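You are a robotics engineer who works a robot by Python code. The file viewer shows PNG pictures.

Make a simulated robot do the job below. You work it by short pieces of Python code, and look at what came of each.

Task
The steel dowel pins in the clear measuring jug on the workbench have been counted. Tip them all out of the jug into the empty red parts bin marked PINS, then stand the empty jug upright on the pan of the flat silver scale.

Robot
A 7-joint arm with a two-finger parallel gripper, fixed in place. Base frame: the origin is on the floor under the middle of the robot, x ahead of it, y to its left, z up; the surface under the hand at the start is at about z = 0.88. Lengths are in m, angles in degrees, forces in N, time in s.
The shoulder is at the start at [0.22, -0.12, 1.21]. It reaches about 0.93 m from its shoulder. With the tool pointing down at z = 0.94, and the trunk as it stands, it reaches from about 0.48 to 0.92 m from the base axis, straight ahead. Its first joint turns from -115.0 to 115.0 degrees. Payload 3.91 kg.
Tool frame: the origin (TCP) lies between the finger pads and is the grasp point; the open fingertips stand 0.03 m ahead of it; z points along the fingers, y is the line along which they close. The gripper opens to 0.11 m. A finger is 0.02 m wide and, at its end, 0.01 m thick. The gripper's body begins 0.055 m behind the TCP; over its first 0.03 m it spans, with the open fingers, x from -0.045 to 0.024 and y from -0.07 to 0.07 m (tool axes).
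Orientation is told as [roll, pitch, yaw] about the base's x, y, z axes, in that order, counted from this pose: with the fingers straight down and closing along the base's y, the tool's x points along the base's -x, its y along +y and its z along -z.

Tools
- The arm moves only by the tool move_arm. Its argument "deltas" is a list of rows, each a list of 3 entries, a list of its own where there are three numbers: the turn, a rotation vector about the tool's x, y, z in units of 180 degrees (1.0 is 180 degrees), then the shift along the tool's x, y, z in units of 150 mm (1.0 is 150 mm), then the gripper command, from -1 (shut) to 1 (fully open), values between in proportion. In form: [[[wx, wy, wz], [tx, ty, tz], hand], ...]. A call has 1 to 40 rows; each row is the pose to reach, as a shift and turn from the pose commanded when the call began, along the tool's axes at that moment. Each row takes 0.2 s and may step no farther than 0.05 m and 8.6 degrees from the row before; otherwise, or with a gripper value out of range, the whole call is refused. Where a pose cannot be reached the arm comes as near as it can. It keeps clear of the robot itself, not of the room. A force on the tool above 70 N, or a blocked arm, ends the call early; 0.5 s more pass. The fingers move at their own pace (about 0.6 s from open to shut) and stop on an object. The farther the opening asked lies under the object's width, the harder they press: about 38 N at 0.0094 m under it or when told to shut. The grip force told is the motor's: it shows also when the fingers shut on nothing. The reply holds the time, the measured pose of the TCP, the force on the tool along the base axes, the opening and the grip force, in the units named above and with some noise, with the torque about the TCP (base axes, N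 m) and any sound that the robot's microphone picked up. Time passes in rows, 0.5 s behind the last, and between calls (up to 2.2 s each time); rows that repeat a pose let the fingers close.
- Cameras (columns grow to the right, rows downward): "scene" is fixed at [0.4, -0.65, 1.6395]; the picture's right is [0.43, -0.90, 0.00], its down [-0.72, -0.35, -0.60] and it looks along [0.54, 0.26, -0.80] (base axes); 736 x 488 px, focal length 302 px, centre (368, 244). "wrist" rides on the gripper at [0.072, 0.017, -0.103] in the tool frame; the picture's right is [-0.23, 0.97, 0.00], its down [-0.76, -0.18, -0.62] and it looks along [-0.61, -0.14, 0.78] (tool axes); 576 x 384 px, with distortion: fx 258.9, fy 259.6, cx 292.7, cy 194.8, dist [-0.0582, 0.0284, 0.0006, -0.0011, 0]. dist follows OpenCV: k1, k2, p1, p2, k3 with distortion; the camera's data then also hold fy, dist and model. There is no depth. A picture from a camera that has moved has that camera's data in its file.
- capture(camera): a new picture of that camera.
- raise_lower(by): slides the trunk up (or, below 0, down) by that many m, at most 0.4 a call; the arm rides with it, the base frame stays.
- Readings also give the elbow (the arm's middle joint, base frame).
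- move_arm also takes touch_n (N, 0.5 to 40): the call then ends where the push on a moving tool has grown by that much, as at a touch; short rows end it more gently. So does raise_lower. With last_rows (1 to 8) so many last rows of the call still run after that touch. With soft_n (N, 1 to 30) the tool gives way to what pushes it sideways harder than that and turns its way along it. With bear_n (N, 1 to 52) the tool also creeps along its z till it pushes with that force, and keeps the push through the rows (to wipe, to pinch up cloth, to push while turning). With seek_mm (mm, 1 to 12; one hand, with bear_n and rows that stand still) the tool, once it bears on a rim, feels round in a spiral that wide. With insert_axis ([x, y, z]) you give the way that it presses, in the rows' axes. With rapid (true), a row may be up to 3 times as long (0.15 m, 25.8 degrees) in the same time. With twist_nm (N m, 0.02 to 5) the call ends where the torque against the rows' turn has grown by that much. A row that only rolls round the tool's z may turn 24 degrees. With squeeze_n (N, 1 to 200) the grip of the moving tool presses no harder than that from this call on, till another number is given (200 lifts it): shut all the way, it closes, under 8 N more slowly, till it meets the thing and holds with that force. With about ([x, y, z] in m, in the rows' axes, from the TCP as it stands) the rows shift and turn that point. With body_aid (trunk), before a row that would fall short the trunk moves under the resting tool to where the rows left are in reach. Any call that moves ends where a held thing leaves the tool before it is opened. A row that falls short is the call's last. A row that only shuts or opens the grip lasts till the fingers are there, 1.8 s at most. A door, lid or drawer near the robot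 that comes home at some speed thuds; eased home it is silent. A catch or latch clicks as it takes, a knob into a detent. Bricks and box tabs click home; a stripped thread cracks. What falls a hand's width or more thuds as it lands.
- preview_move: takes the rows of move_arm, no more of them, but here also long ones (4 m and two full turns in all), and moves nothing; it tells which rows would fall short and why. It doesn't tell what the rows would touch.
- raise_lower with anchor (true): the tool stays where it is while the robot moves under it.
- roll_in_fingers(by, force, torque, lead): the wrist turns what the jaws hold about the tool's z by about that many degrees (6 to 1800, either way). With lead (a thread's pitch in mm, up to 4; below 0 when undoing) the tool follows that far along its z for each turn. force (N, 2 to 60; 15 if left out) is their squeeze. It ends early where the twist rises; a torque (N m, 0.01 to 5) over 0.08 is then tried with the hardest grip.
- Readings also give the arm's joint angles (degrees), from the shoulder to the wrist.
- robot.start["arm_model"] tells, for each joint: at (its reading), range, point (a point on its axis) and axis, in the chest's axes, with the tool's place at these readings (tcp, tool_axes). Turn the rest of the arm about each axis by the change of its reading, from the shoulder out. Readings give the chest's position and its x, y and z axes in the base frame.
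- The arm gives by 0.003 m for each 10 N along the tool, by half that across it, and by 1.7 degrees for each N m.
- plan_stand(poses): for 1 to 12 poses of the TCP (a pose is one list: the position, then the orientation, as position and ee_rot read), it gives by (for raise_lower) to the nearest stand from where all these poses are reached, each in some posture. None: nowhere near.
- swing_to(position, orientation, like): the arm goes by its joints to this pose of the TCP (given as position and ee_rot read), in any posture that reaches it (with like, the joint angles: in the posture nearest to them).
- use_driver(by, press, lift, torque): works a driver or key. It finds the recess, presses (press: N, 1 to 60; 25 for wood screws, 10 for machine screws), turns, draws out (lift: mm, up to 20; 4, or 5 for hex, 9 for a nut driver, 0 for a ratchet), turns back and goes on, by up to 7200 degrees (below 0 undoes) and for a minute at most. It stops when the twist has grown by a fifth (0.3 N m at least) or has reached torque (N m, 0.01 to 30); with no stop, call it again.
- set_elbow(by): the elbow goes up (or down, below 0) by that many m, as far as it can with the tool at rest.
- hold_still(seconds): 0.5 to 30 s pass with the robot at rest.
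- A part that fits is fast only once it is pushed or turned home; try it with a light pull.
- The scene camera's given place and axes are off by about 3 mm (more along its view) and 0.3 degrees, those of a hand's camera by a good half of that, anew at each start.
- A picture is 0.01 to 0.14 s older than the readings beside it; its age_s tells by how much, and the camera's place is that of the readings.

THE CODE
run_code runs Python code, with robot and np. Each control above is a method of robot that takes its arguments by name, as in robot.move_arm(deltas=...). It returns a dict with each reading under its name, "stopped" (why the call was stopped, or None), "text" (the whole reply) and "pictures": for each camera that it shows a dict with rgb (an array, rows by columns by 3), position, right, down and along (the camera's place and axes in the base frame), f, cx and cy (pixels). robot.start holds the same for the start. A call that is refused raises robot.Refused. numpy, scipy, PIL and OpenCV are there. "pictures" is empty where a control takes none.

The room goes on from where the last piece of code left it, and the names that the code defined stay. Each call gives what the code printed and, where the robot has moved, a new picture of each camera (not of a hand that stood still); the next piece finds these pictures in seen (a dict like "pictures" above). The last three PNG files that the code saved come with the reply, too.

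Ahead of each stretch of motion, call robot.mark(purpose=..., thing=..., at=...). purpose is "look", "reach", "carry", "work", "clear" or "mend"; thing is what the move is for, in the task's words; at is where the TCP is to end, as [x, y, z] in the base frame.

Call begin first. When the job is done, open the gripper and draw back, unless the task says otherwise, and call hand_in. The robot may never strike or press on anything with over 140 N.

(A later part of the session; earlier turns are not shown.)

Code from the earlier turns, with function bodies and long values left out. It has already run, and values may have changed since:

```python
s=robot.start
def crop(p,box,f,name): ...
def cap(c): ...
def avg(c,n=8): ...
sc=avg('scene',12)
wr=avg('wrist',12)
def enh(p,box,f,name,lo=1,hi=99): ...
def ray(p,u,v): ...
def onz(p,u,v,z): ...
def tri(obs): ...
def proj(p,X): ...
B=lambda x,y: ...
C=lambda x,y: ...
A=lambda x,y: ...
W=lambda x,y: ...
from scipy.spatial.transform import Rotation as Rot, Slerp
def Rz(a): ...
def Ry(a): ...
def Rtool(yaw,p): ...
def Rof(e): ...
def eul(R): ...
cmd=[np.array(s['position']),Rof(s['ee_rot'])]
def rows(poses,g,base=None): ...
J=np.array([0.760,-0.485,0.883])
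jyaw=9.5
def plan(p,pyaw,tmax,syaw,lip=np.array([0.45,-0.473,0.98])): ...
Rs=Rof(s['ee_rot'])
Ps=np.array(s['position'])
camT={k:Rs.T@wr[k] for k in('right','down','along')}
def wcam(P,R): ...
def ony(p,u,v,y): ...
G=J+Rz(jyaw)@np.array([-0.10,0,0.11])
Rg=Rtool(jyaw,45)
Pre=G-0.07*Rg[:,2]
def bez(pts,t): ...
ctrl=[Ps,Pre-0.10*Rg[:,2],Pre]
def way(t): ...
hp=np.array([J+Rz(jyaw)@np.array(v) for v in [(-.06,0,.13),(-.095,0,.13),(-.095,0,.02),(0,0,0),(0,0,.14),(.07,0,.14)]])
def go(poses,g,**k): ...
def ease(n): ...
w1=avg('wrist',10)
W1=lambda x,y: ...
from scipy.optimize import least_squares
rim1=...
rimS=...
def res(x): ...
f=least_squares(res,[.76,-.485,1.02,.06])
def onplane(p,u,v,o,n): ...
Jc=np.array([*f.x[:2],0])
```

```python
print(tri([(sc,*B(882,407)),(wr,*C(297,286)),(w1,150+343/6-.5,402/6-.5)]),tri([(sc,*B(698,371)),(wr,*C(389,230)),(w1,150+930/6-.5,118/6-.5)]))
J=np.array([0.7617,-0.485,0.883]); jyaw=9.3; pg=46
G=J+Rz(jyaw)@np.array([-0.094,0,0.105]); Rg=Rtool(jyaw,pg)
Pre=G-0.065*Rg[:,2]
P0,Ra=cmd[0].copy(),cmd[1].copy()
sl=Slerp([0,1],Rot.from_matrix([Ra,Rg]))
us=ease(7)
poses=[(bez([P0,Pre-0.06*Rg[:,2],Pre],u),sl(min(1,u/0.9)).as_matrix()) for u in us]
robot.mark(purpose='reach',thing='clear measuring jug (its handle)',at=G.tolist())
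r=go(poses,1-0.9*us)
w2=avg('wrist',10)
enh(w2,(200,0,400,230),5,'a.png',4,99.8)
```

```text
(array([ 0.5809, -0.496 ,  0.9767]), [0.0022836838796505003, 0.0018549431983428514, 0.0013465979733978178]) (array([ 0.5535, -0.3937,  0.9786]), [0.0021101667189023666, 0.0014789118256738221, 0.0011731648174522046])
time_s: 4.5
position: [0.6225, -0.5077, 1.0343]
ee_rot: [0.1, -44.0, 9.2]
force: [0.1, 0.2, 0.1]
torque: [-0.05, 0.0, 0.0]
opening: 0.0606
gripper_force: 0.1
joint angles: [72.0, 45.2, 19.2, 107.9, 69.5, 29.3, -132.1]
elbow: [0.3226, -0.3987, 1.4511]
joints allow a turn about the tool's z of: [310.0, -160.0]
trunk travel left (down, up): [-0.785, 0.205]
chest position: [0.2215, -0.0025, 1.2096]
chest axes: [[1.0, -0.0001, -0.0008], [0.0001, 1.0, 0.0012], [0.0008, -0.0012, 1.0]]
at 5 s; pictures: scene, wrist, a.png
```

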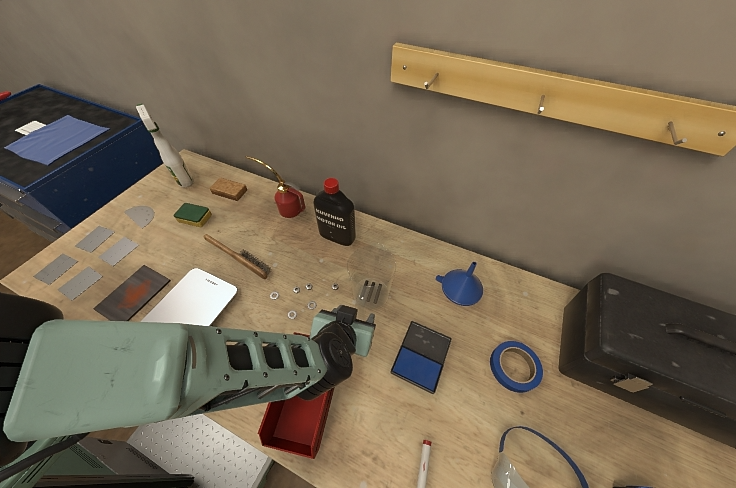

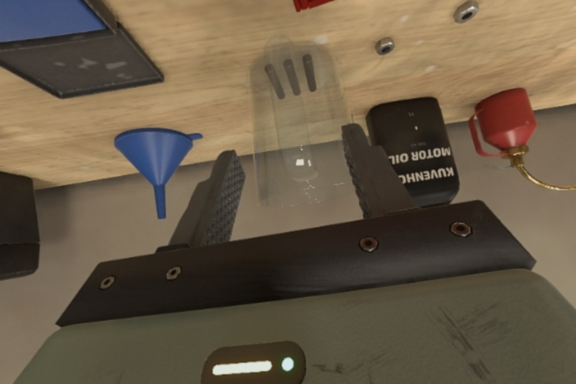

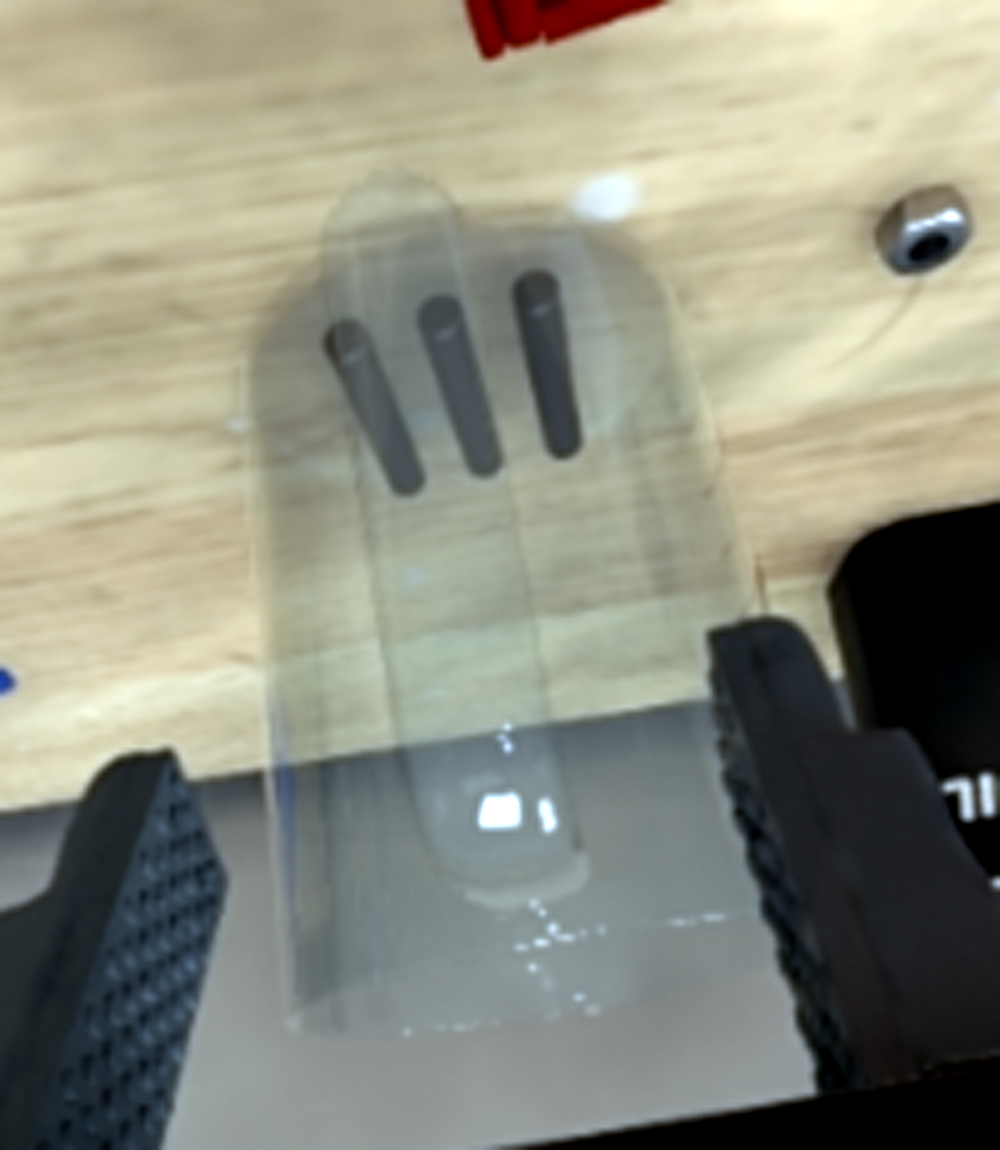

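```python
W2=lambda x,y:(200+x/5-.5,y/5-.5)
print('tip',tri([(w1,*W1(348,135)),(w2,*W2(390,205))]))
# bar centre plane in w1 (two rays), intersect with w2 rays
n1=np.cross(ray(w1,*W1(342,210)),ray(w1,*W1(326,410)))
for l,rr in [((325,262),(464,240)),((362,490),(505,468)),((382,640),(535,615)),((400,745),(552,720))]:
    c=np.mean([l,rr],0); X=onplane(w2,*W2(*c),w1['position'],n1)
    nn=Rz(jyaw)[:,0]
    wd=np.linalg.norm(onplane(w2,*W2(*l),X,nn)-onplane(w2,*W2(*rr),X,nn))
    print(X,Rz(jyaw).T@(X-J),wd)
for a,b in [((640,415),(563,443)),((570,435),(484,461)),((503,452),(406,480)),((556,250),(536,290)),((482,275),(439,315)),((403,298),(344,340))]:
    X,e=tri([(w1,*W1(*a)),(w2,*W2(*b))]); print('pin',X,Rz(jyaw).T@(X-J),e[0])
print('spot',tri([(w1,*W1(605,172)),(w2,*W2(606,197))]))
print('root',Rz(jyaw).T@(tri([(w1,*W1(420,625)),(w2,*W2(525,875))])[0]-J))
print('G px',(proj(w2,G)-[200,0]+.5)*5)
print('bin corner',tri([(w1,150+343/6-.5,402/6-.5),(w2,*W2(485,58))]))
for a in [(46,15,130,75),(46,15,140,85),(46,22,140,85)]:
    r=robot.preview_move(deltas=rows(plan(*a)[1:],1)); print(a,r['text'])
```

```text
tip (array([ 0.6716, -0.5007,  0.9148]), [9.874226787367512e-05, 9.874226787359735e-05])
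[ 0.6723 -0.5011  0.922 ] [-0.0908 -0.0014  0.039 ] 0.02150576592955096
[ 0.671  -0.5011  0.9606] [-0.0921 -0.0013  0.0776] 0.021129933578303558
[ 0.6704 -0.5012  0.9839] [-0.0927 -0.0012  0.1009] 0.022035983609806797
[ 0.67   -0.5013  0.9996] [-0.0932 -0.0012  0.1166] 0.02152375842145389
pin [ 0.7909 -0.4615  0.8899] [0.0326 0.0185 0.0069] 0.0004407389282578086
pin [ 0.7944 -0.4811  0.8896] [ 0.0329 -0.0015  0.0066] 0.0005140376073843499
pin [ 0.7974 -0.5006  0.8895] [ 0.0327 -0.0211  0.0065] 3.384954908016582e-05
pin [ 0.7326 -0.4708  0.8889] [-0.0264  0.0187  0.0059] 0.00014726164630031045
pin [ 0.7378 -0.4904  0.8875] [-0.0244 -0.0015  0.0045] 4.4215388136144586e-05
pin [ 0.7395 -0.5105  0.8889] [-0.0261 -0.0216  0.0059] 4.0526099443733045e-05
spot (array([ 0.7199, -0.456 ,  0.88  ]), [4.863630798441414e-05, 4.8636307984425276e-05])
root [-0.0526 -0.0016  0.1294]
G px [[470.3668 649.6316]]
bin corner (array([ 0.5819, -0.4972,  0.9768]), [1.761816353137978e-05, 1.7618163531385515e-05])
(46, 15, 130, 75) every row is in reach
(46, 15, 140, 85) every row is in reach
(46, 22, 140, 85) every row is in reach
at 5 s; pictures: scene, wrist
```

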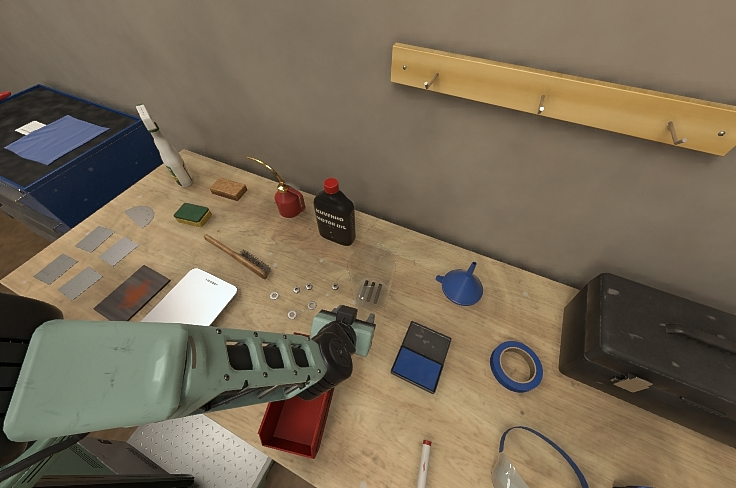

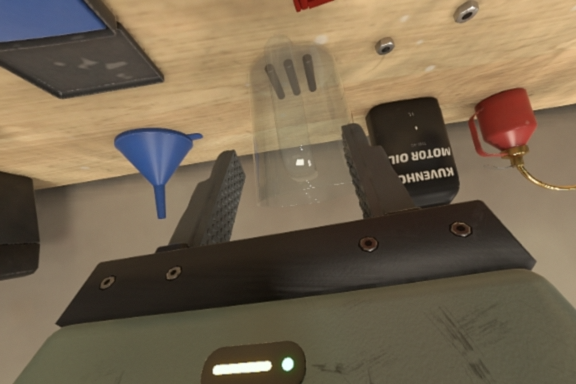

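```python
Pm=np.array([0.6225,-0.5077,1.0343]);Rm=Rof([0.1,-44.0,9.2])
for q in [(172,750),(710,633)]:
    print(Rm.T@(onplane(w2,*W2(*q),Pm+0.03*Rm[:,2],Rm[:,2])-Pm))
J=np.array([0.7645,-0.4859,0.880])
G=np.array([0.6703,-0.5012,0.987])
P0=cmd[0].copy()
us=ease(5)
robot.mark(purpose='reach',thing='clear measuring jug (its handle)',at=G.tolist())
poses=[(P0+(G-P0)*u,Rg) for u in us]+[(G,Rg)]*3
r=go(poses,[0.1,0.05,0,-0.1,-0.2,-1,-1,-1])
w3=avg('wrist',6)
enh(w3,(170,0,430,250),4,'a.png',4,99.8)
```

```text
[ 0.0102 -0.033   0.03  ]
[0.0104 0.0294 0.03  ]
time_s: 7.0
position: [0.6703, -0.5006, 0.9844]
ee_rot: [0.2, -44.2, 9.3]
force: [0.4, 0.7, 0.5]
mean force: [0.27, 0.85, 0.24]
torque: [-0.03, -0.08, 0.05]
opening: 0.0219
gripper_force: 38.1
joint angles: [68.5, 53.8, 21.6, 101.8, 72.4, 24.1, -134.6]
elbow: [0.3548, -0.4212, 1.4071]
joints allow a turn about the tool's z of: [310.0, -160.0]
trunk travel left (down, up): [-0.785, 0.205]
chest position: [0.2216, -0.0024, 1.2096]
chest axes: [[1.0, 0.0, -0.0008], [0.0, 1.0, 0.0012], [0.0008, -0.0012, 1.0]]
at 7 s; pictures: scene, wrist, a.png
```

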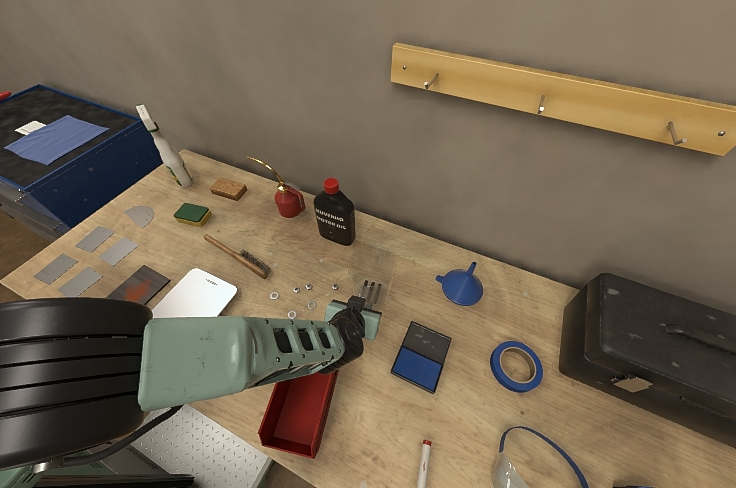

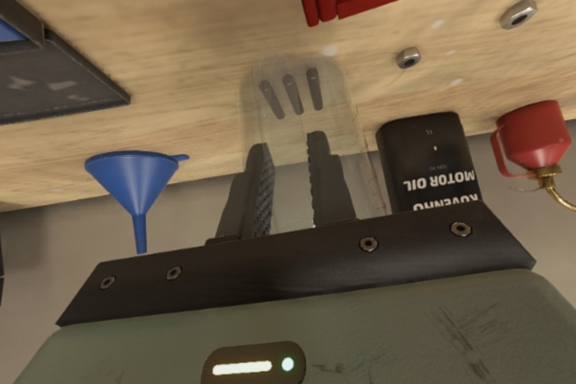

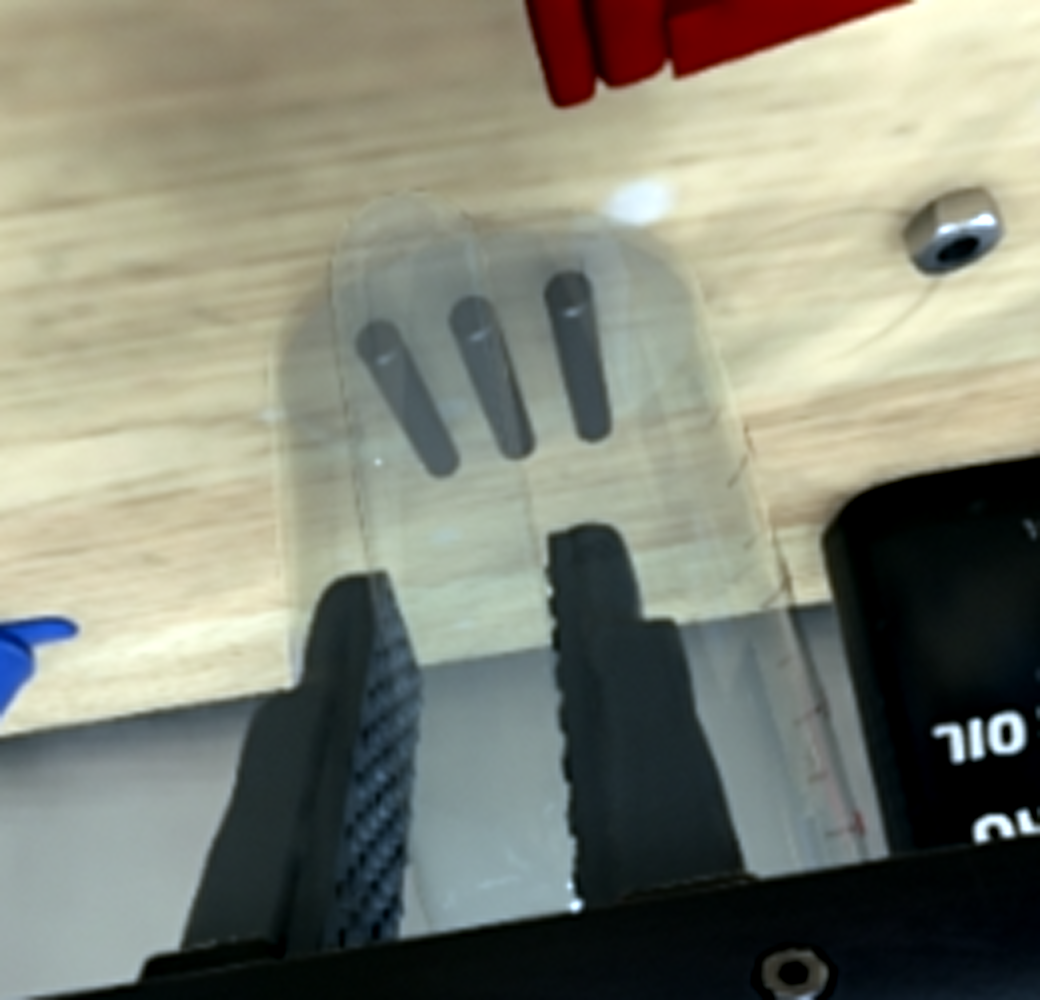

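```python
Gm=np.array(r['position']); Rgm=Rof(r['ee_rot'])
L=G+Rz(jyaw)@np.array([-0.025,0,0.135])
robot.mark(purpose='carry',thing='clear measuring jug with the pins, to the red parts bin',at=[0.42,-0.482,1.17])
poses=[(bez([G,G+[0,0,0.08],L],u),Rg) for u in ease(7)]
r=go(poses,-1)
w4=avg('wrist',6)
enh(w4,(170,0,430,250),4,'a.png',4,99.8)
```

```text
time_s: 8.8
position: [0.6436, -0.5067, 1.1222]
ee_rot: [0.3, -44.0, 8.9]
force: [-0.1, 0.4, 0.1]
torque: [0.0, -0.01, 0.02]
opening: 0.0
gripper_force: 25.8
joint angles: [66.4, 35.5, 15.0, 104.8, 60.3, 35.7, -114.0]
elbow: [0.3295, -0.3461, 1.4978]
joints allow a turn about the tool's z of: [290.0, -160.0]
trunk travel left (down, up): [-0.785, 0.205]
chest position: [0.2215, -0.0023, 1.2096]
chest axes: [[1.0, 0.0001, -0.0007], [-0.0001, 1.0, 0.0011], [0.0007, -0.0011, 1.0]]
stopped in row 7: the held thing left the tool; the commanded pose is now the measured one
at 9 s; pictures: scene, wrist, a.png
```

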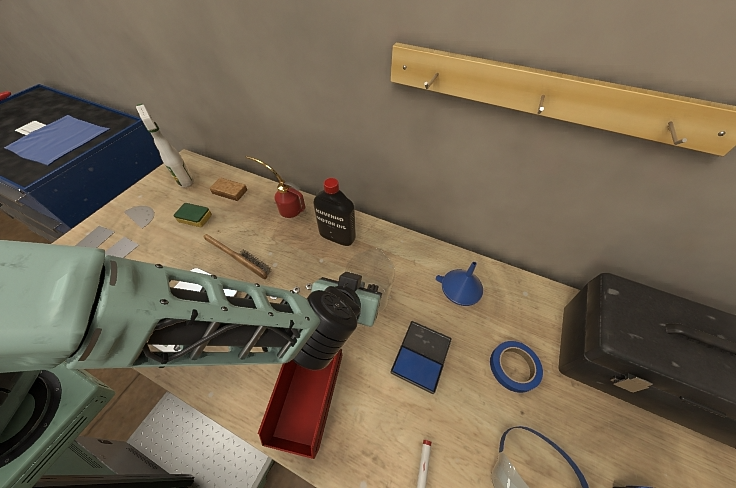

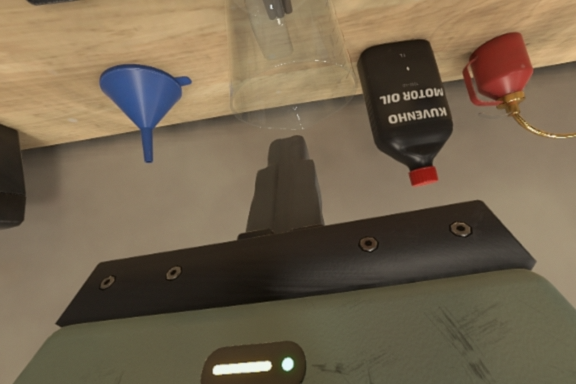

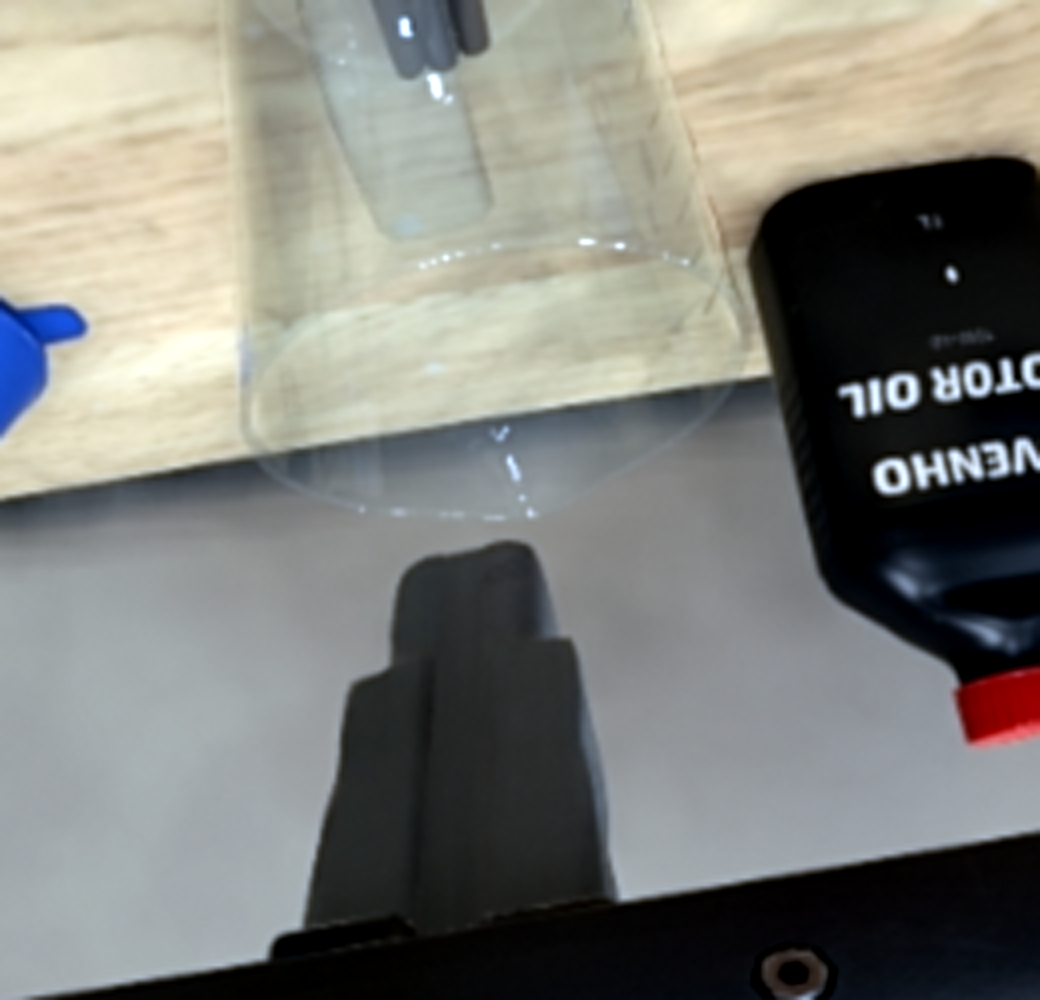

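```python
rr=robot.capture(camera='wrist'); print(rr['text'])
w4=avg('wrist',10); sc2=avg('scene',10)
print({k:v for k,v in robot.capture(camera='wrist').items() if k!='pictures'})
enh(w4,(210,0,380,150),6,'a.png',4,99.8)
enh(sc2,(330,225,420,325),10,'b.png',35,99.5)
```

```text
taken
{'stopped': None, 'text': 'taken', 'taken': ''}
at 9 s; pictures: a.png, b.png
```

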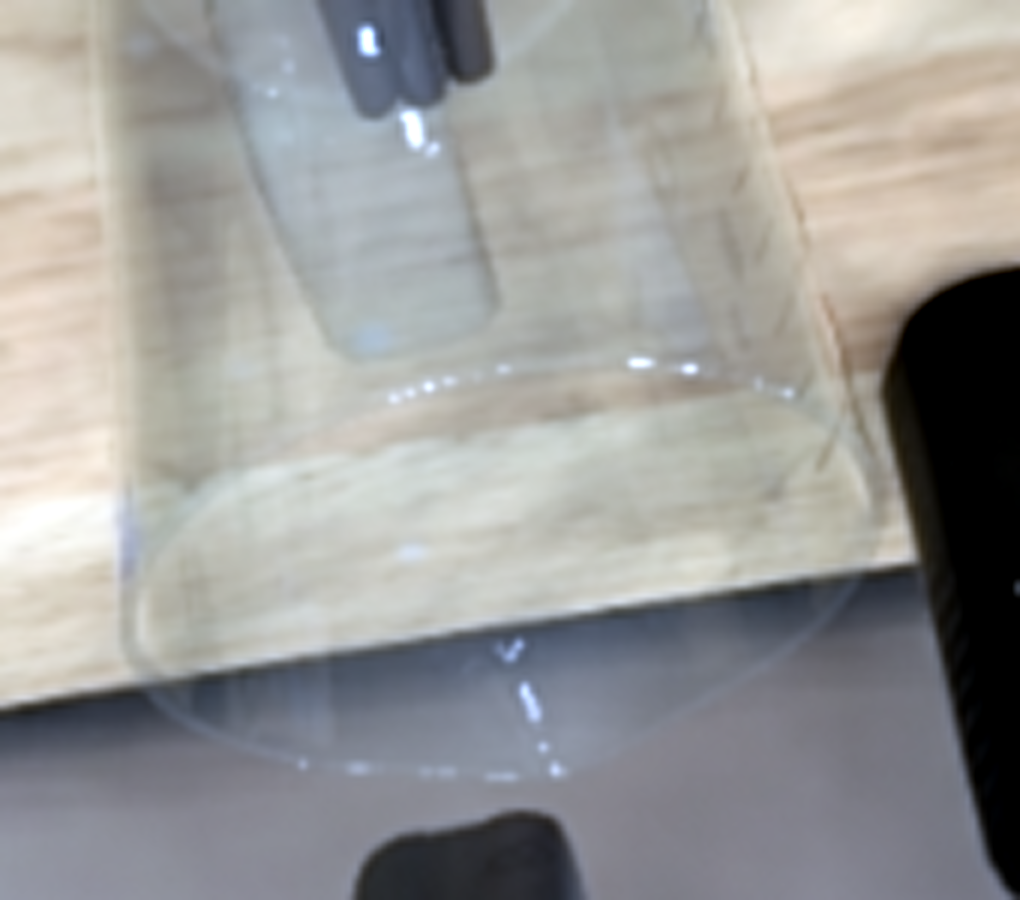

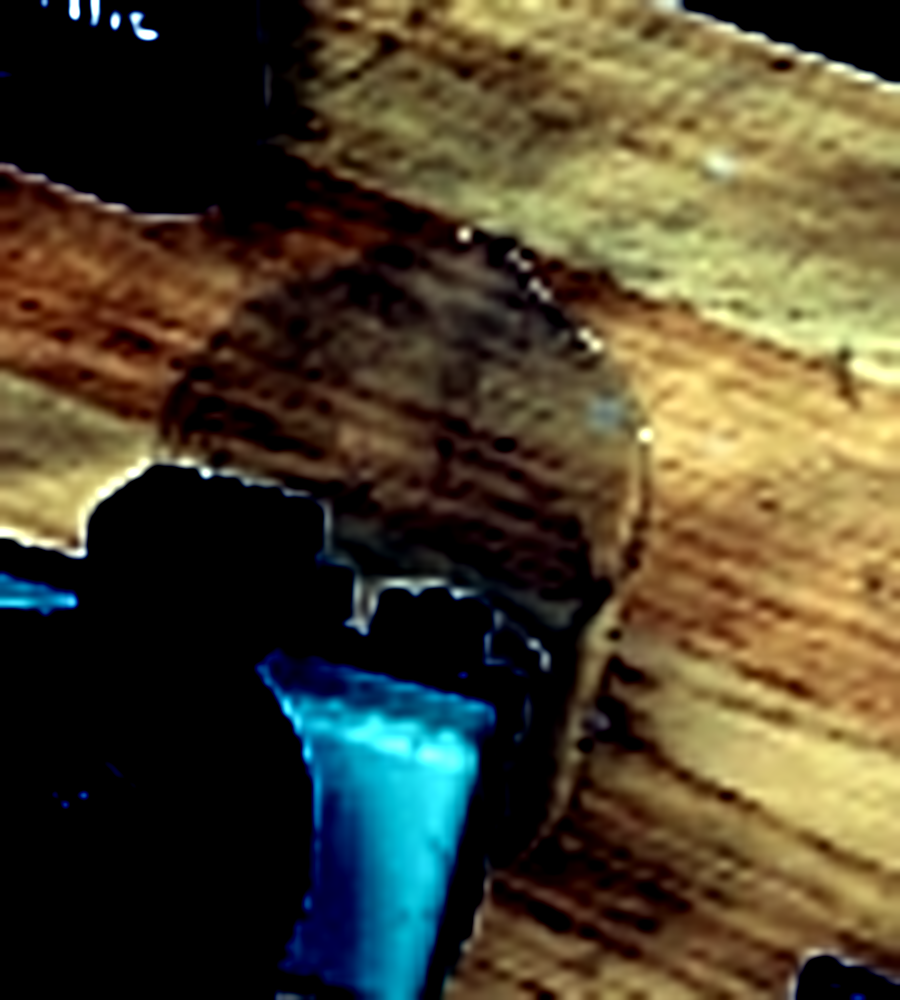

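```python
W3=lambda x,y:(170+x/4-.5,y/4-.5)
W4=lambda x,y:(210+x/6-.5,y/6-.5)
def sil(p,u,v,c,r0,k):
    d=ray(p,u,v); t=np.linspace(0.1,0.7,1201); X=p['position']+t[:,None]*d
    return np.min(np.linalg.norm(X[:,:2]-c,axis=1)-(r0+k*(X[:,2]-0.88)))
S1=[(w1,W1(*q)) for q in [(340,330),(322,450),(295,620),(712,320),(742,480),(772,610)]]+[(w2,W2(*q)) for q in [(248,420),(258,620),(272,820),(286,1000),(680,320),(715,460),(750,590)]]
S4=[(w4,W4(*q)) for q in [(100,50),(110,250),(120,450),(725,30),(785,200),(830,340)]]
rim4=[(395,399),(430,386),(503,370),(640,362),(690,369),(790,392),(850,440),(875,510),(845,595),(770,665),(130,640),(160,700),(230,742),(303,764),(357,768),(180,510)]
rim2=[(292,1022),(407,1031),(455,1026),(520,947),(565,936),(680,922),(715,917)]
def res(x):
    c1,c4,r0,k,zr,rr=x[:2],x[2:4],x[4],x[5],x[6],x[7]
    o=[sil(p,*q,c1,r0,k) for p,q in S1]+[sil(p,*q,c4,r0,k) for p,q in S4]
    th=np.linspace(0,2*np.pi,1500)
    for p,c,qs,sc_ in [(w1,c1,[W1(*q) for q in rim1],.39/259),(w4,c4,[W4(*q) for q in rim4],.26/259)]:
        uv=proj(p,np.stack([c[0]+rr*np.cos(th),c[1]+rr*np.sin(th),zr+0*th],1))
        o+=[np.min(np.linalg.norm(uv-q,axis=1))*sc_*np.sign(np.linalg.norm(onz(p,*q,zr)[:2]-c)-rr) for q in qs]
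    return o
f=least_squares(res,[.764,-.486,.75,-.489,.048,.08,1.025,.06],diff_step=1e-4); print(f.x,np.abs(f.fun).max(),np.std(f.fun))
print('spout',onz(w4,*W4(558,772),f.x[6]), 'scene spout before/after',onz(sc,*A(485,185),1.026),onz(sc,*A(465,235),1.026),onz(sc,*A(655,373),1.026),onz(sc,*A(645,435),1.026))
print('root',onz(w4,*W4(420,335),1.012))
for q in [(375,105),(425,92),(472,68)]: print('pin',onz(w4,*W4(*q),0.889))
for z in (1.0,1.01): print('bar',onz(w4,*W4(335,95),z),onz(w4,*W4(365,180),z+.005))
```

```text
[ 0.7664 -0.4857  0.7497 -0.4901  0.0478  0.0743  1.0235  0.0594] 0.0018809186711326795 0.0007269323500980765
spout [ 0.8184 -0.4795  1.0235] scene spout before/after [ 0.828  -0.4737  1.026 ] [ 0.8115 -0.4756  1.026 ] [ 0.7937 -0.5346  1.026 ] [ 0.7762 -0.5393  1.026 ]
root [ 0.6971 -0.4991  1.012 ]
pin [ 0.791  -0.4944  0.889 ]
pin [ 0.7896 -0.4842  0.889 ]
pin [ 0.7855 -0.4746  0.889 ]
bar [ 0.6711 -0.5054  1.    ] [ 0.6783 -0.5034  1.005 ]
bar [ 0.6606 -0.5056  1.01  ] [ 0.667  -0.5038  1.015 ]
at 9 s; pictures: none, as the robot has not moved
```

```python
jyaw=9.5; pg=50
Rg=Rtool(jyaw,pg)
bar=np.array([0.6533,-0.5043,0.996])
G=bar+0.023*Rg[:,2]
P0,Ra=cmd[0].copy(),cmd[1].copy()
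sl=Slerp([0,1],Rot.from_matrix([Ra,Rg]))
us=ease(10)
poses=[(bez([P0,G-0.06*Rg[:,2],G-0.025*Rg[:,2],G],u),sl(min(1,u/0.6)).as_matrix()) for u in us]
print(G,[p[0] for p in poses])
robot.mark(purpose='mend',thing='clear measuring jug (grip its handle anew)',at=G.tolist())
r=go(poses,0.0)
w5=avg('wrist',8); sc3=avg('scene',8)
enh(w5,(170,0,430,250),4,'a.png',4,99.8)
enh(sc3,(320,235,420,345),9,'b.png',3,99.5)
```

```text
[ 0.6679 -0.5019  0.9784] [array([ 0.6416, -0.5069,  1.1062]), array([ 0.6398, -0.5071,  1.0845]), array([ 0.6394, -0.507 ,  1.0612]), array([ 0.641 , -0.5066,  1.0394]), array([ 0.6446, -0.5058,  1.0208]), array([ 0.6498, -0.5049,  1.0061]), array([ 0.6555, -0.5039,  0.9951]), array([ 0.6608, -0.503 ,  0.9872]), array([ 0.6651, -0.5023,  0.9817]), array([ 0.6679, -0.5019,  0.9784])]
time_s: 11.3
position: [0.6698, -0.5001, 0.9777]
ee_rot: [-0.1, -39.9, 9.5]
force: [-0.4, 0.1, 0.7]
torque: [0.0, -0.01, -0.02]
opening: 0.0553
gripper_force: 0.1
joint angles: [66.2, 53.4, 20.1, 101.2, 66.2, 21.8, -127.4]
elbow: [0.3626, -0.4147, 1.4112]
joints allow a turn about the tool's z of: [300.0, -160.0]
trunk travel left (down, up): [-0.785, 0.205]
chest position: [0.2216, -0.0024, 1.2096]
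chest axes: [[1.0, 0.0, -0.0008], [0.0, 1.0, 0.0012], [0.0008, -0.0012, 1.0]]
at 11 s; pictures: scene, wrist, a.png, b.png
```

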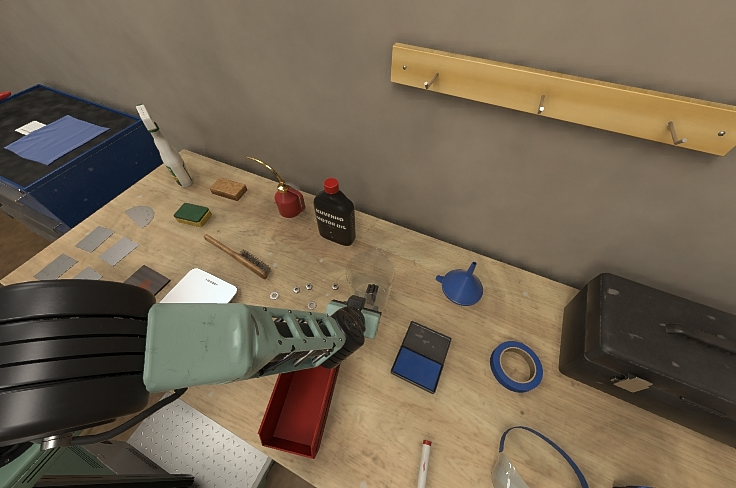

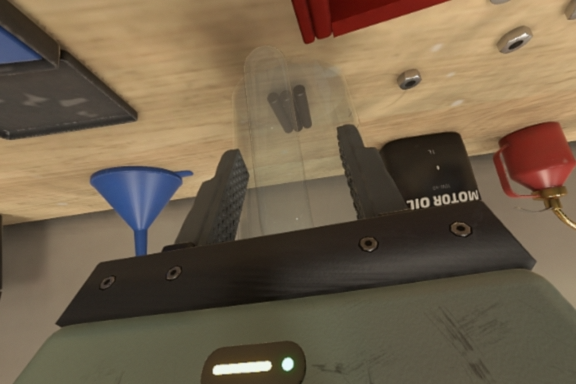

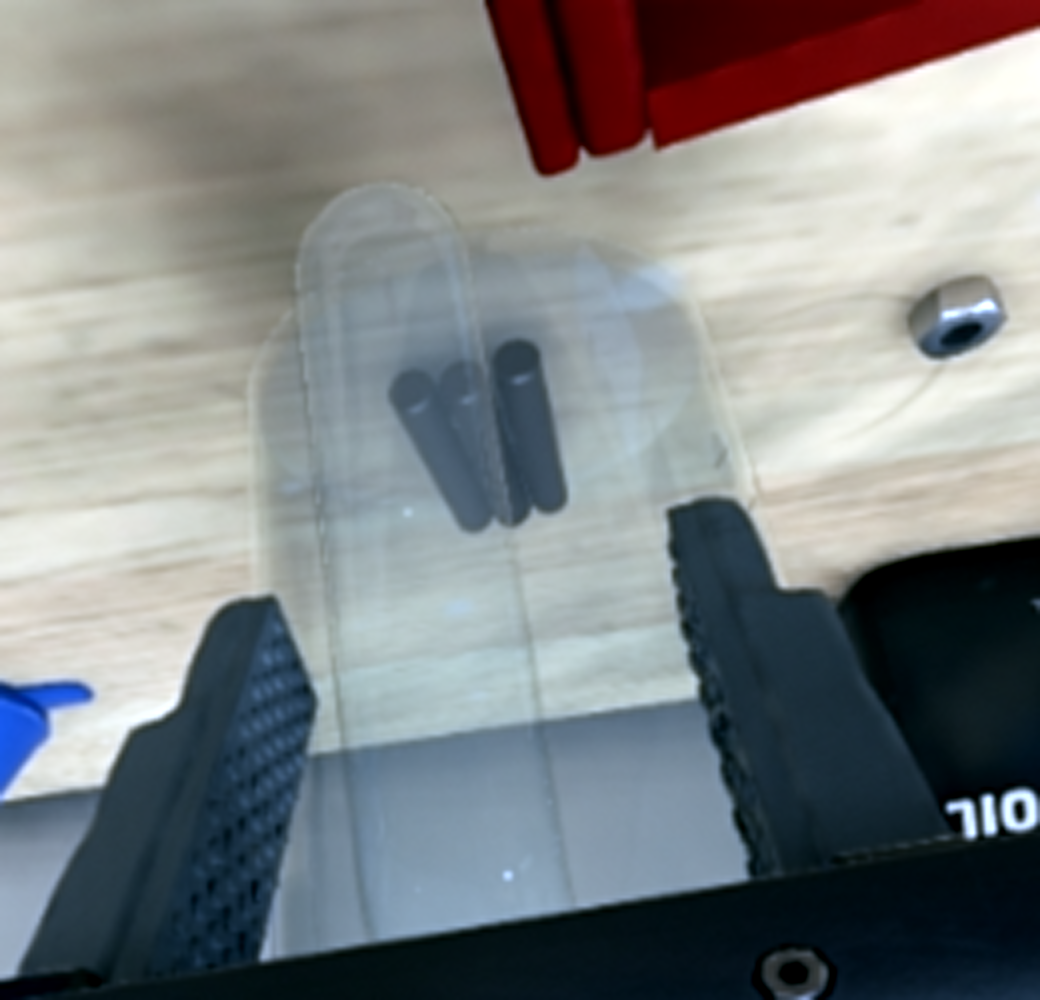

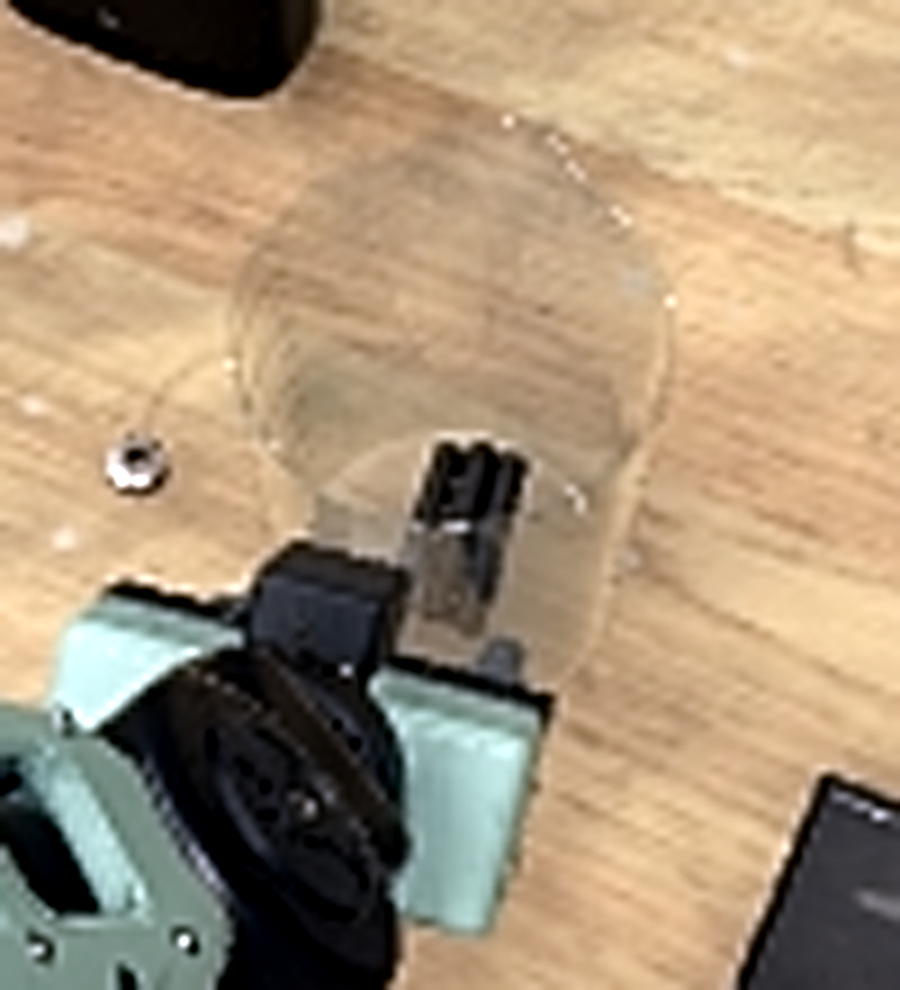

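```python
Pm=np.array(r['position']); Rm=Rof(r['ee_rot'])
nn=Rz(jyaw)[:,0]
for l,rr in [((300,290),(470,258)),((325,560),(512,530)),((345,750),(540,722)),((370,930),(572,900))]:
    a=onplane(w5,*W3(*l),bar,nn); b=onplane(w5,*W3(*rr),bar,nn)
    print((a+b)/2,Rm.T@((a+b)/2-Pm),np.linalg.norm(a-b))
for q in [(274,596),(668,510)]:
    print(Rm.T@(onplane(w5,*W3(*q),Pm+0.03*Rm[:,2],Rm[:,2])-Pm))
S5=[(w5,W3(*q)) for q in [(247,420),(252,570),(272,900),(705,330),(750,480)]]
g=least_squares(lambda c:[sil(p,*q,c,f.x[4],f.x[5]) for p,q in S5],[.75,-.49],diff_step=1e-4); print(g.x,g.fun, Rz(jyaw).T@(np.array([*g.x,.88])-Pm))
tip=Pm+Rm@np.array([-.01,.011,.03]); print(tip,np.linalg.norm(tip[:2]-f.x[2:4])-(f.x[4]+f.x[5]*(tip[2]-.88)))
```

```text
[ 0.6536 -0.5061  0.9223] [ 0.0485 -0.0032  0.0316] 0.021343089431379143
[ 0.6537 -0.5068  0.9582] [ 0.0255 -0.0039  0.0041] 0.021759918642938452
[ 0.6538 -0.5071  0.9806] [ 0.0112 -0.0043 -0.0131] 0.021662071313719326
[ 0.6537 -0.5068  1.    ] [-0.0013 -0.004  -0.028 ] 0.021608522981325592
[ 0.011 -0.031  0.03 ]
[0.0111 0.0262 0.03  ]
[ 0.7439 -0.4907] [ 0.0011  0.0006 -0.0017  0.0003 -0.0003] [ 0.0746 -0.003  -0.0977]
[ 0.6946 -0.4849  0.9611] 0.0015225139576038951
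at 11 s; pictures: none, as the robot has not moved
```

```python
cmd[0]=Pm.copy()
G=Pm-0.0017*Rg[:,1]
robot.mark(purpose='mend',thing='clear measuring jug (grip its handle anew)',at=G.tolist())
r=go([(G,Rg)]*2,-1)
Gm=np.array(r['position']); Rgm=Rof(r['ee_rot'])
w6=avg('wrist',6); enh(w6,(170,0,430,250),4,'a.png',4,99.8)
if 0.017<r['opening']<0.026:
    robot.mark(purpose='carry',thing='clear measuring jug with the pins, to the red parts bin',at=[0.42,-0.482,1.17])
    r=go([(G+[0,0,0.022*u],Rg) for u in ease(4)],-1)
    w7=avg('wrist',6); enh(w7,(170,0,430,250),4,'b.png',4,99.8)
```

```text
time_s: 12.3
position: [0.6688, -0.5018, 0.9795]
ee_rot: [0.0, -39.9, 9.5]
force: [-1.0, 0.0, 0.8]
torque: [0.06, 0.07, 0.08]
opening: 0.0217
gripper_force: 37.7
joint angles: [65.8, 53.5, 19.4, 100.6, 65.5, 22.6, -126.4]
elbow: [0.3631, -0.4135, 1.4079]
joints allow a turn about the tool's z of: [300.0, -160.0]
trunk travel left (down, up): [-0.785, 0.205]
chest position: [0.2215, -0.0024, 1.2096]
chest axes: [[1.0, 0.0, -0.0008], [0.0, 1.0, 0.0012], [0.0008, -0.0012, 1.0]]
time_s: 13.6
position: [0.669, -0.5039, 0.9992]
ee_rot: [-0.2, -39.8, 9.7]
force: [0.4, -0.5, -2.5]
torque: [-0.03, 0.21, 0.0]
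opening: 0.0217
gripper_force: 37.4
joint angles: [63.8, 50.1, 16.7, 101.3, 65.3, 25.0, -123.9]
elbow: [0.373, -0.3999, 1.426]
joints allow a turn about the tool's z of: [300.0, -160.0]
trunk travel left (down, up): [-0.785, 0.205]
chest position: [0.2217, -0.0025, 1.2092]
chest axes: [[1.0, 0.0001, -0.0009], [-0.0001, 1.0, 0.0013], [0.0009, -0.0013, 1.0]]
at 14 s; pictures: scene, wrist, a.png, b.png
```

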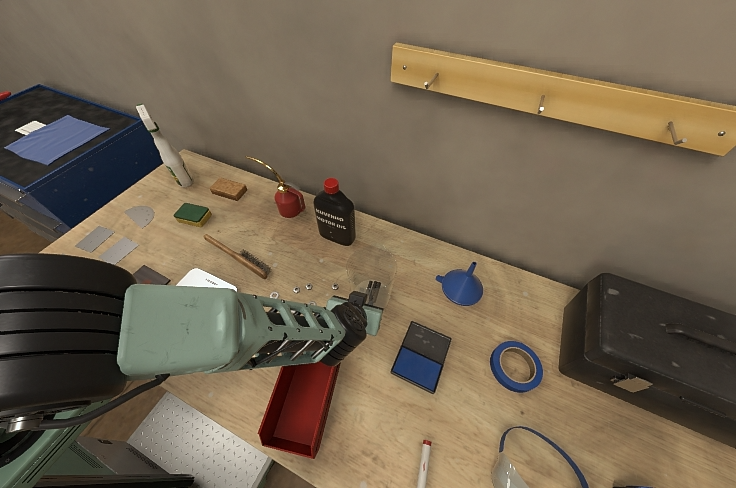

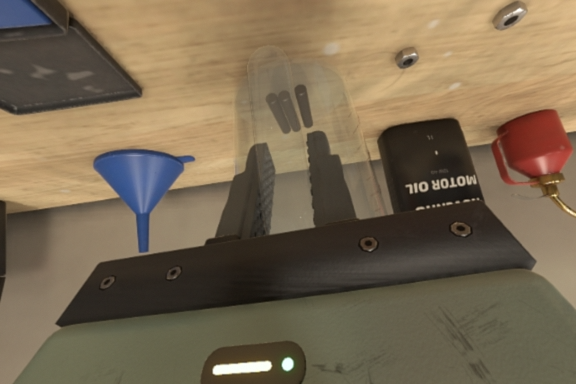

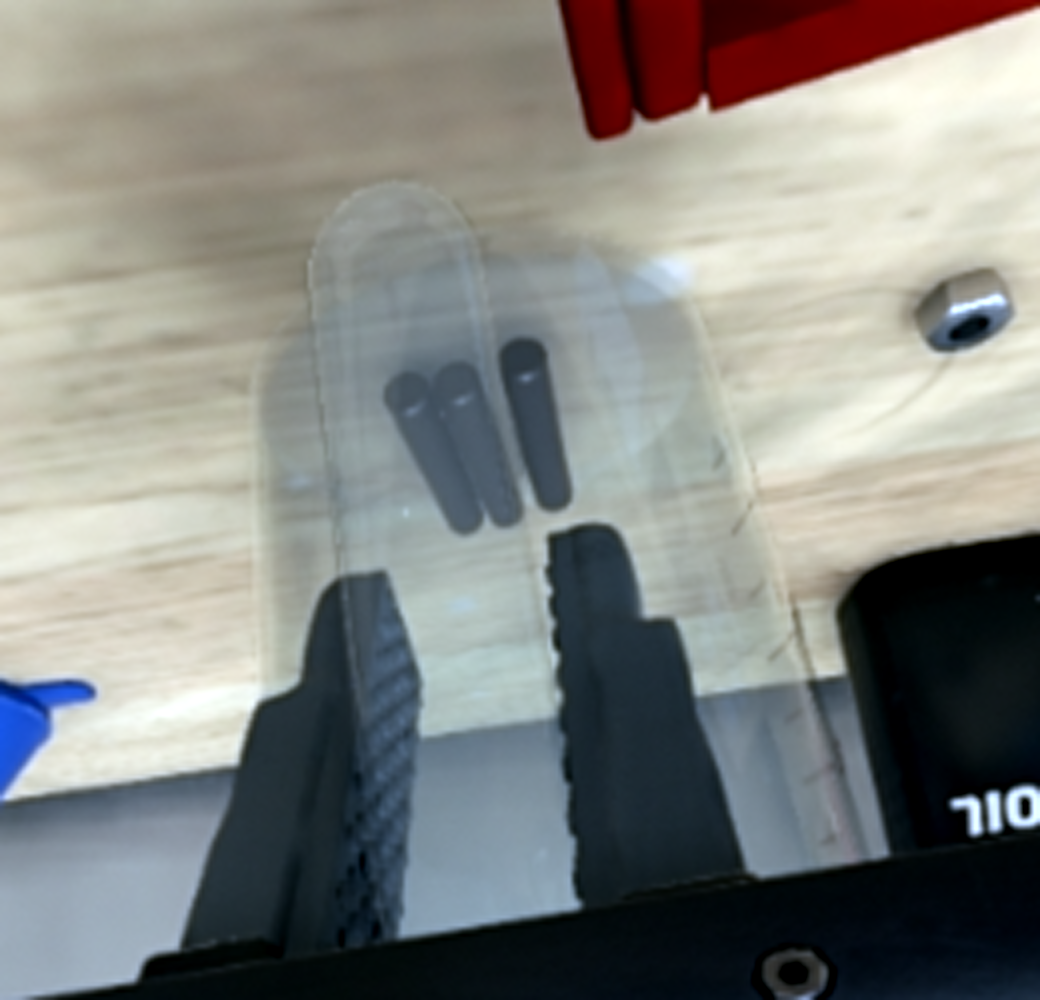

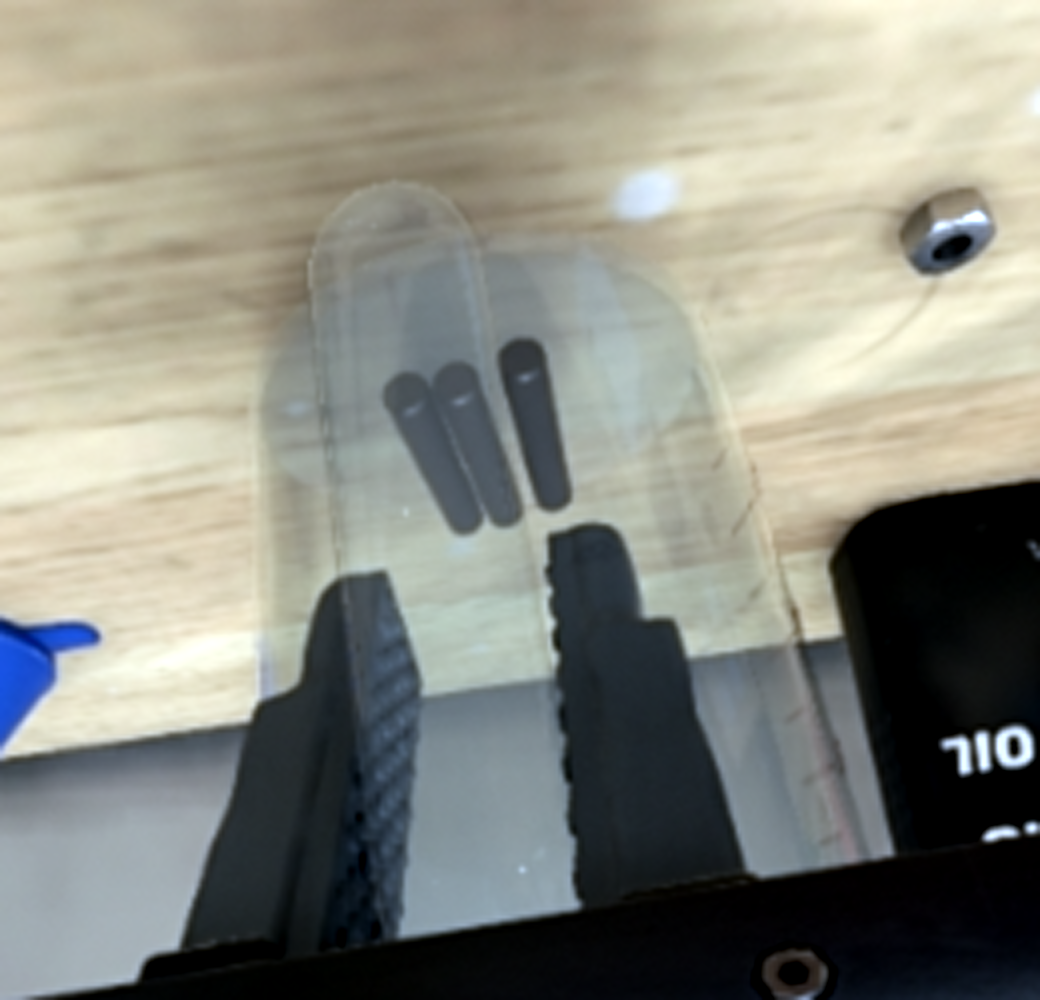

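```python
from scipy.interpolate import PchipInterpolator, CubicSpline
tj=np.array([-0.0805,0,0.0995]); lj=np.array([0.0695,0,0.1435])
byaw=14.5; Bo=np.array([0.5677,-0.4445,0.]); Rb=Rz(byaw)
th=np.linspace(-np.pi,np.pi,72); hh=np.linspace(0,0.1435,30)
T,H=np.meshgrid(th,hh); Rr=0.048+0.08*H+0.010*np.clip((H-0.11)/0.0335,0,1)*np.clip(1-np.abs(T)/0.45,0,1)
jp=np.stack([Rr*np.cos(T),Rr*np.sin(T),H],-1).reshape(-1,3)
boxes=[([-.218,.048,.88],[0,.055,.978]),([-.218,-.055,.88],[0,-.048,.978]),([-.005,-.055,.88],[0,.055,.978]),([-.22,-.055,.88],[-.21,.055,.945])]
def clear(P,yaw,t):
    X=(Rb.T@((P+(Rz(yaw)@Ry(t)@(jp-tj).T).T)-Bo).T).T
    return min(np.linalg.norm(np.maximum(np.maximum(np.array(a)-X,X-np.array(b)),0),axis=1).min() for a,b in boxes)
def bylip(sv,z,t): return Bo+Rb@np.array([sv,0,z])+Rb@Ry(t)@(tj-lj)
keys=[(0,*cmd[0],jyaw,0),(4,0.664,-0.501,1.07,10,2),(8,0.625,-0.493,1.14,11,14),(12,0.545,-0.483,1.175,13,38),(16,0.455,-0.478,1.162,byaw,65),(20,*bylip(-0.125,0.98,84),byaw,84)]
K=np.array(keys); sp=CubicSpline(K[:,0],K[:,1:],bc_type=((1,np.array([0,0,0.009,0,0])),(1,np.array([-.004,-.001,-.005,0,3.]))))
car=[]
for i in range(1,21):
    v=sp(i); car.append((v[:3],Rtool(v[3],pg+v[4])))
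    print(i,v,'clear %.3f'%clear(v[:3],v[3],v[4]),'lip',Rb.T@(v[:3]+Rz(v[3])@Ry(v[4])@(lj-tj)-Bo))
lz=PchipInterpolator([84,100,115,135,145],[0.98,0.963,0.961,0.968,0.974]); ls=PchipInterpolator([84,100,145],[-0.125,-0.135,-0.135])
def pour(t): return bylip(float(ls(t)),float(lz(t)),t),Rtool(byaw,pg+t)
for t in range(84,142,6): print(t,pour(t)[0],clear(pour(t)[0],byaw,t))
print(robot.preview_move(deltas=rows(car+[pour(t) for t in range(88,142,4)],-1))['text'])
```

```text
1 [ 0.67   -0.5018  1.0119  9.5435  0.0393] clear 0.115 lip [ 0.2341 -0.0941  1.0558]
2 [ 0.6693 -0.5019  1.029   9.6576  0.2715] clear 0.115 lip [ 0.2337 -0.0937  1.0723]
3 [ 0.6675 -0.5017  1.0491  9.8179  0.868 ] clear 0.114 lip [ 0.2325 -0.0927  1.0908]
4 [ 0.664 -0.501  1.07  10.     2.   ] clear 0.110 lip [ 0.2301 -0.0907  1.1087]
5 [ 0.6583 -0.4996  1.0899 10.1879  3.8185] clear 0.102 lip [ 0.226  -0.0875  1.1239]
6 [ 0.65   -0.4977  1.1084 10.3995  6.3923] clear 0.093 lip [ 0.2199 -0.0831  1.1354]
7 [ 0.639  -0.4954  1.1252 10.6614  9.77  ] clear 0.085 lip [ 0.2112 -0.0776  1.1431]
8 [ 0.625 -0.493  1.14  11.    14.   ] clear 0.077 lip [ 0.1992 -0.0708  1.1464]
9 [ 0.6079 -0.4906  1.1527 11.4316 19.093 ] clear 0.075 lip [ 0.1833 -0.063   1.1452]
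10 [ 0.5884 -0.4881  1.163  11.9318 24.9091] clear 0.073 lip [ 0.1635 -0.0543  1.1397]
11 [ 0.5671 -0.4856  1.1705 12.4661 31.2706] clear 0.060 lip [ 0.1401 -0.045   1.1302]
12 [ 0.545 -0.483  1.175 13.    38.   ] clear 0.040 lip [ 0.1136 -0.0354  1.1173]
13 [ 0.5226 -0.4804  1.1763 13.4998 44.9189] clear 0.040 lip [ 0.0846 -0.0258  1.1015]
14 [ 0.5002 -0.4782  1.1744 13.9357 51.8463] clear 0.039 lip [ 0.0534 -0.017   1.0836]
15 [ 0.4776 -0.4772  1.1696 14.2787 58.6006] clear 0.039 lip [ 0.0203 -0.0096  1.0645]
16 [ 0.455 -0.478  1.162 14.5   65.   ] clear 0.037 lip [-0.0142 -0.0042  1.0446]
17 [ 0.4327 -0.4808  1.1521 14.5848 70.8721] clear 0.034 lip [-0.0491 -0.0012  1.0248]
18 [ 0.4127 -0.4848  1.1413 14.5754 76.0807] clear 0.032 lip [-0.0813 -0.0001  1.0063]
19 [ 0.3974 -0.4885  1.1316 14.5283 80.499 ] clear 0.029 lip [-0.1077  0.0001  0.9909]
20 [ 0.3891 -0.4907  1.1246 14.5    84.    ] clear 0.026 lip [-0.125  0.     0.98 ]
84 [ 0.3891 -0.4907  1.1246] 0.02608445169288174
90 [ 0.3992 -0.4881  1.1213] 0.01960848627396658
96 [ 0.4108 -0.4851  1.1188] 0.014839847033379868
102 [ 0.4255 -0.4813  1.1184] 0.012456063137119515
108 [ 0.4414 -0.4772  1.1177] 0.011081085404166045
114 [ 0.4572 -0.4731  1.1159] 0.010038100702708665
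120 [ 0.4727 -0.4691  1.1136] 0.009651210617558898
126 [ 0.4879 -0.4651  1.111 ] 0.01007049987607995
132 [ 0.5025 -0.4614  1.1075] 0.01084160344155597
138 [ 0.5164 -0.4578  1.1026] 0.011609576045134799
every row is in reach
at 14 s; pictures: scene, wrist
```

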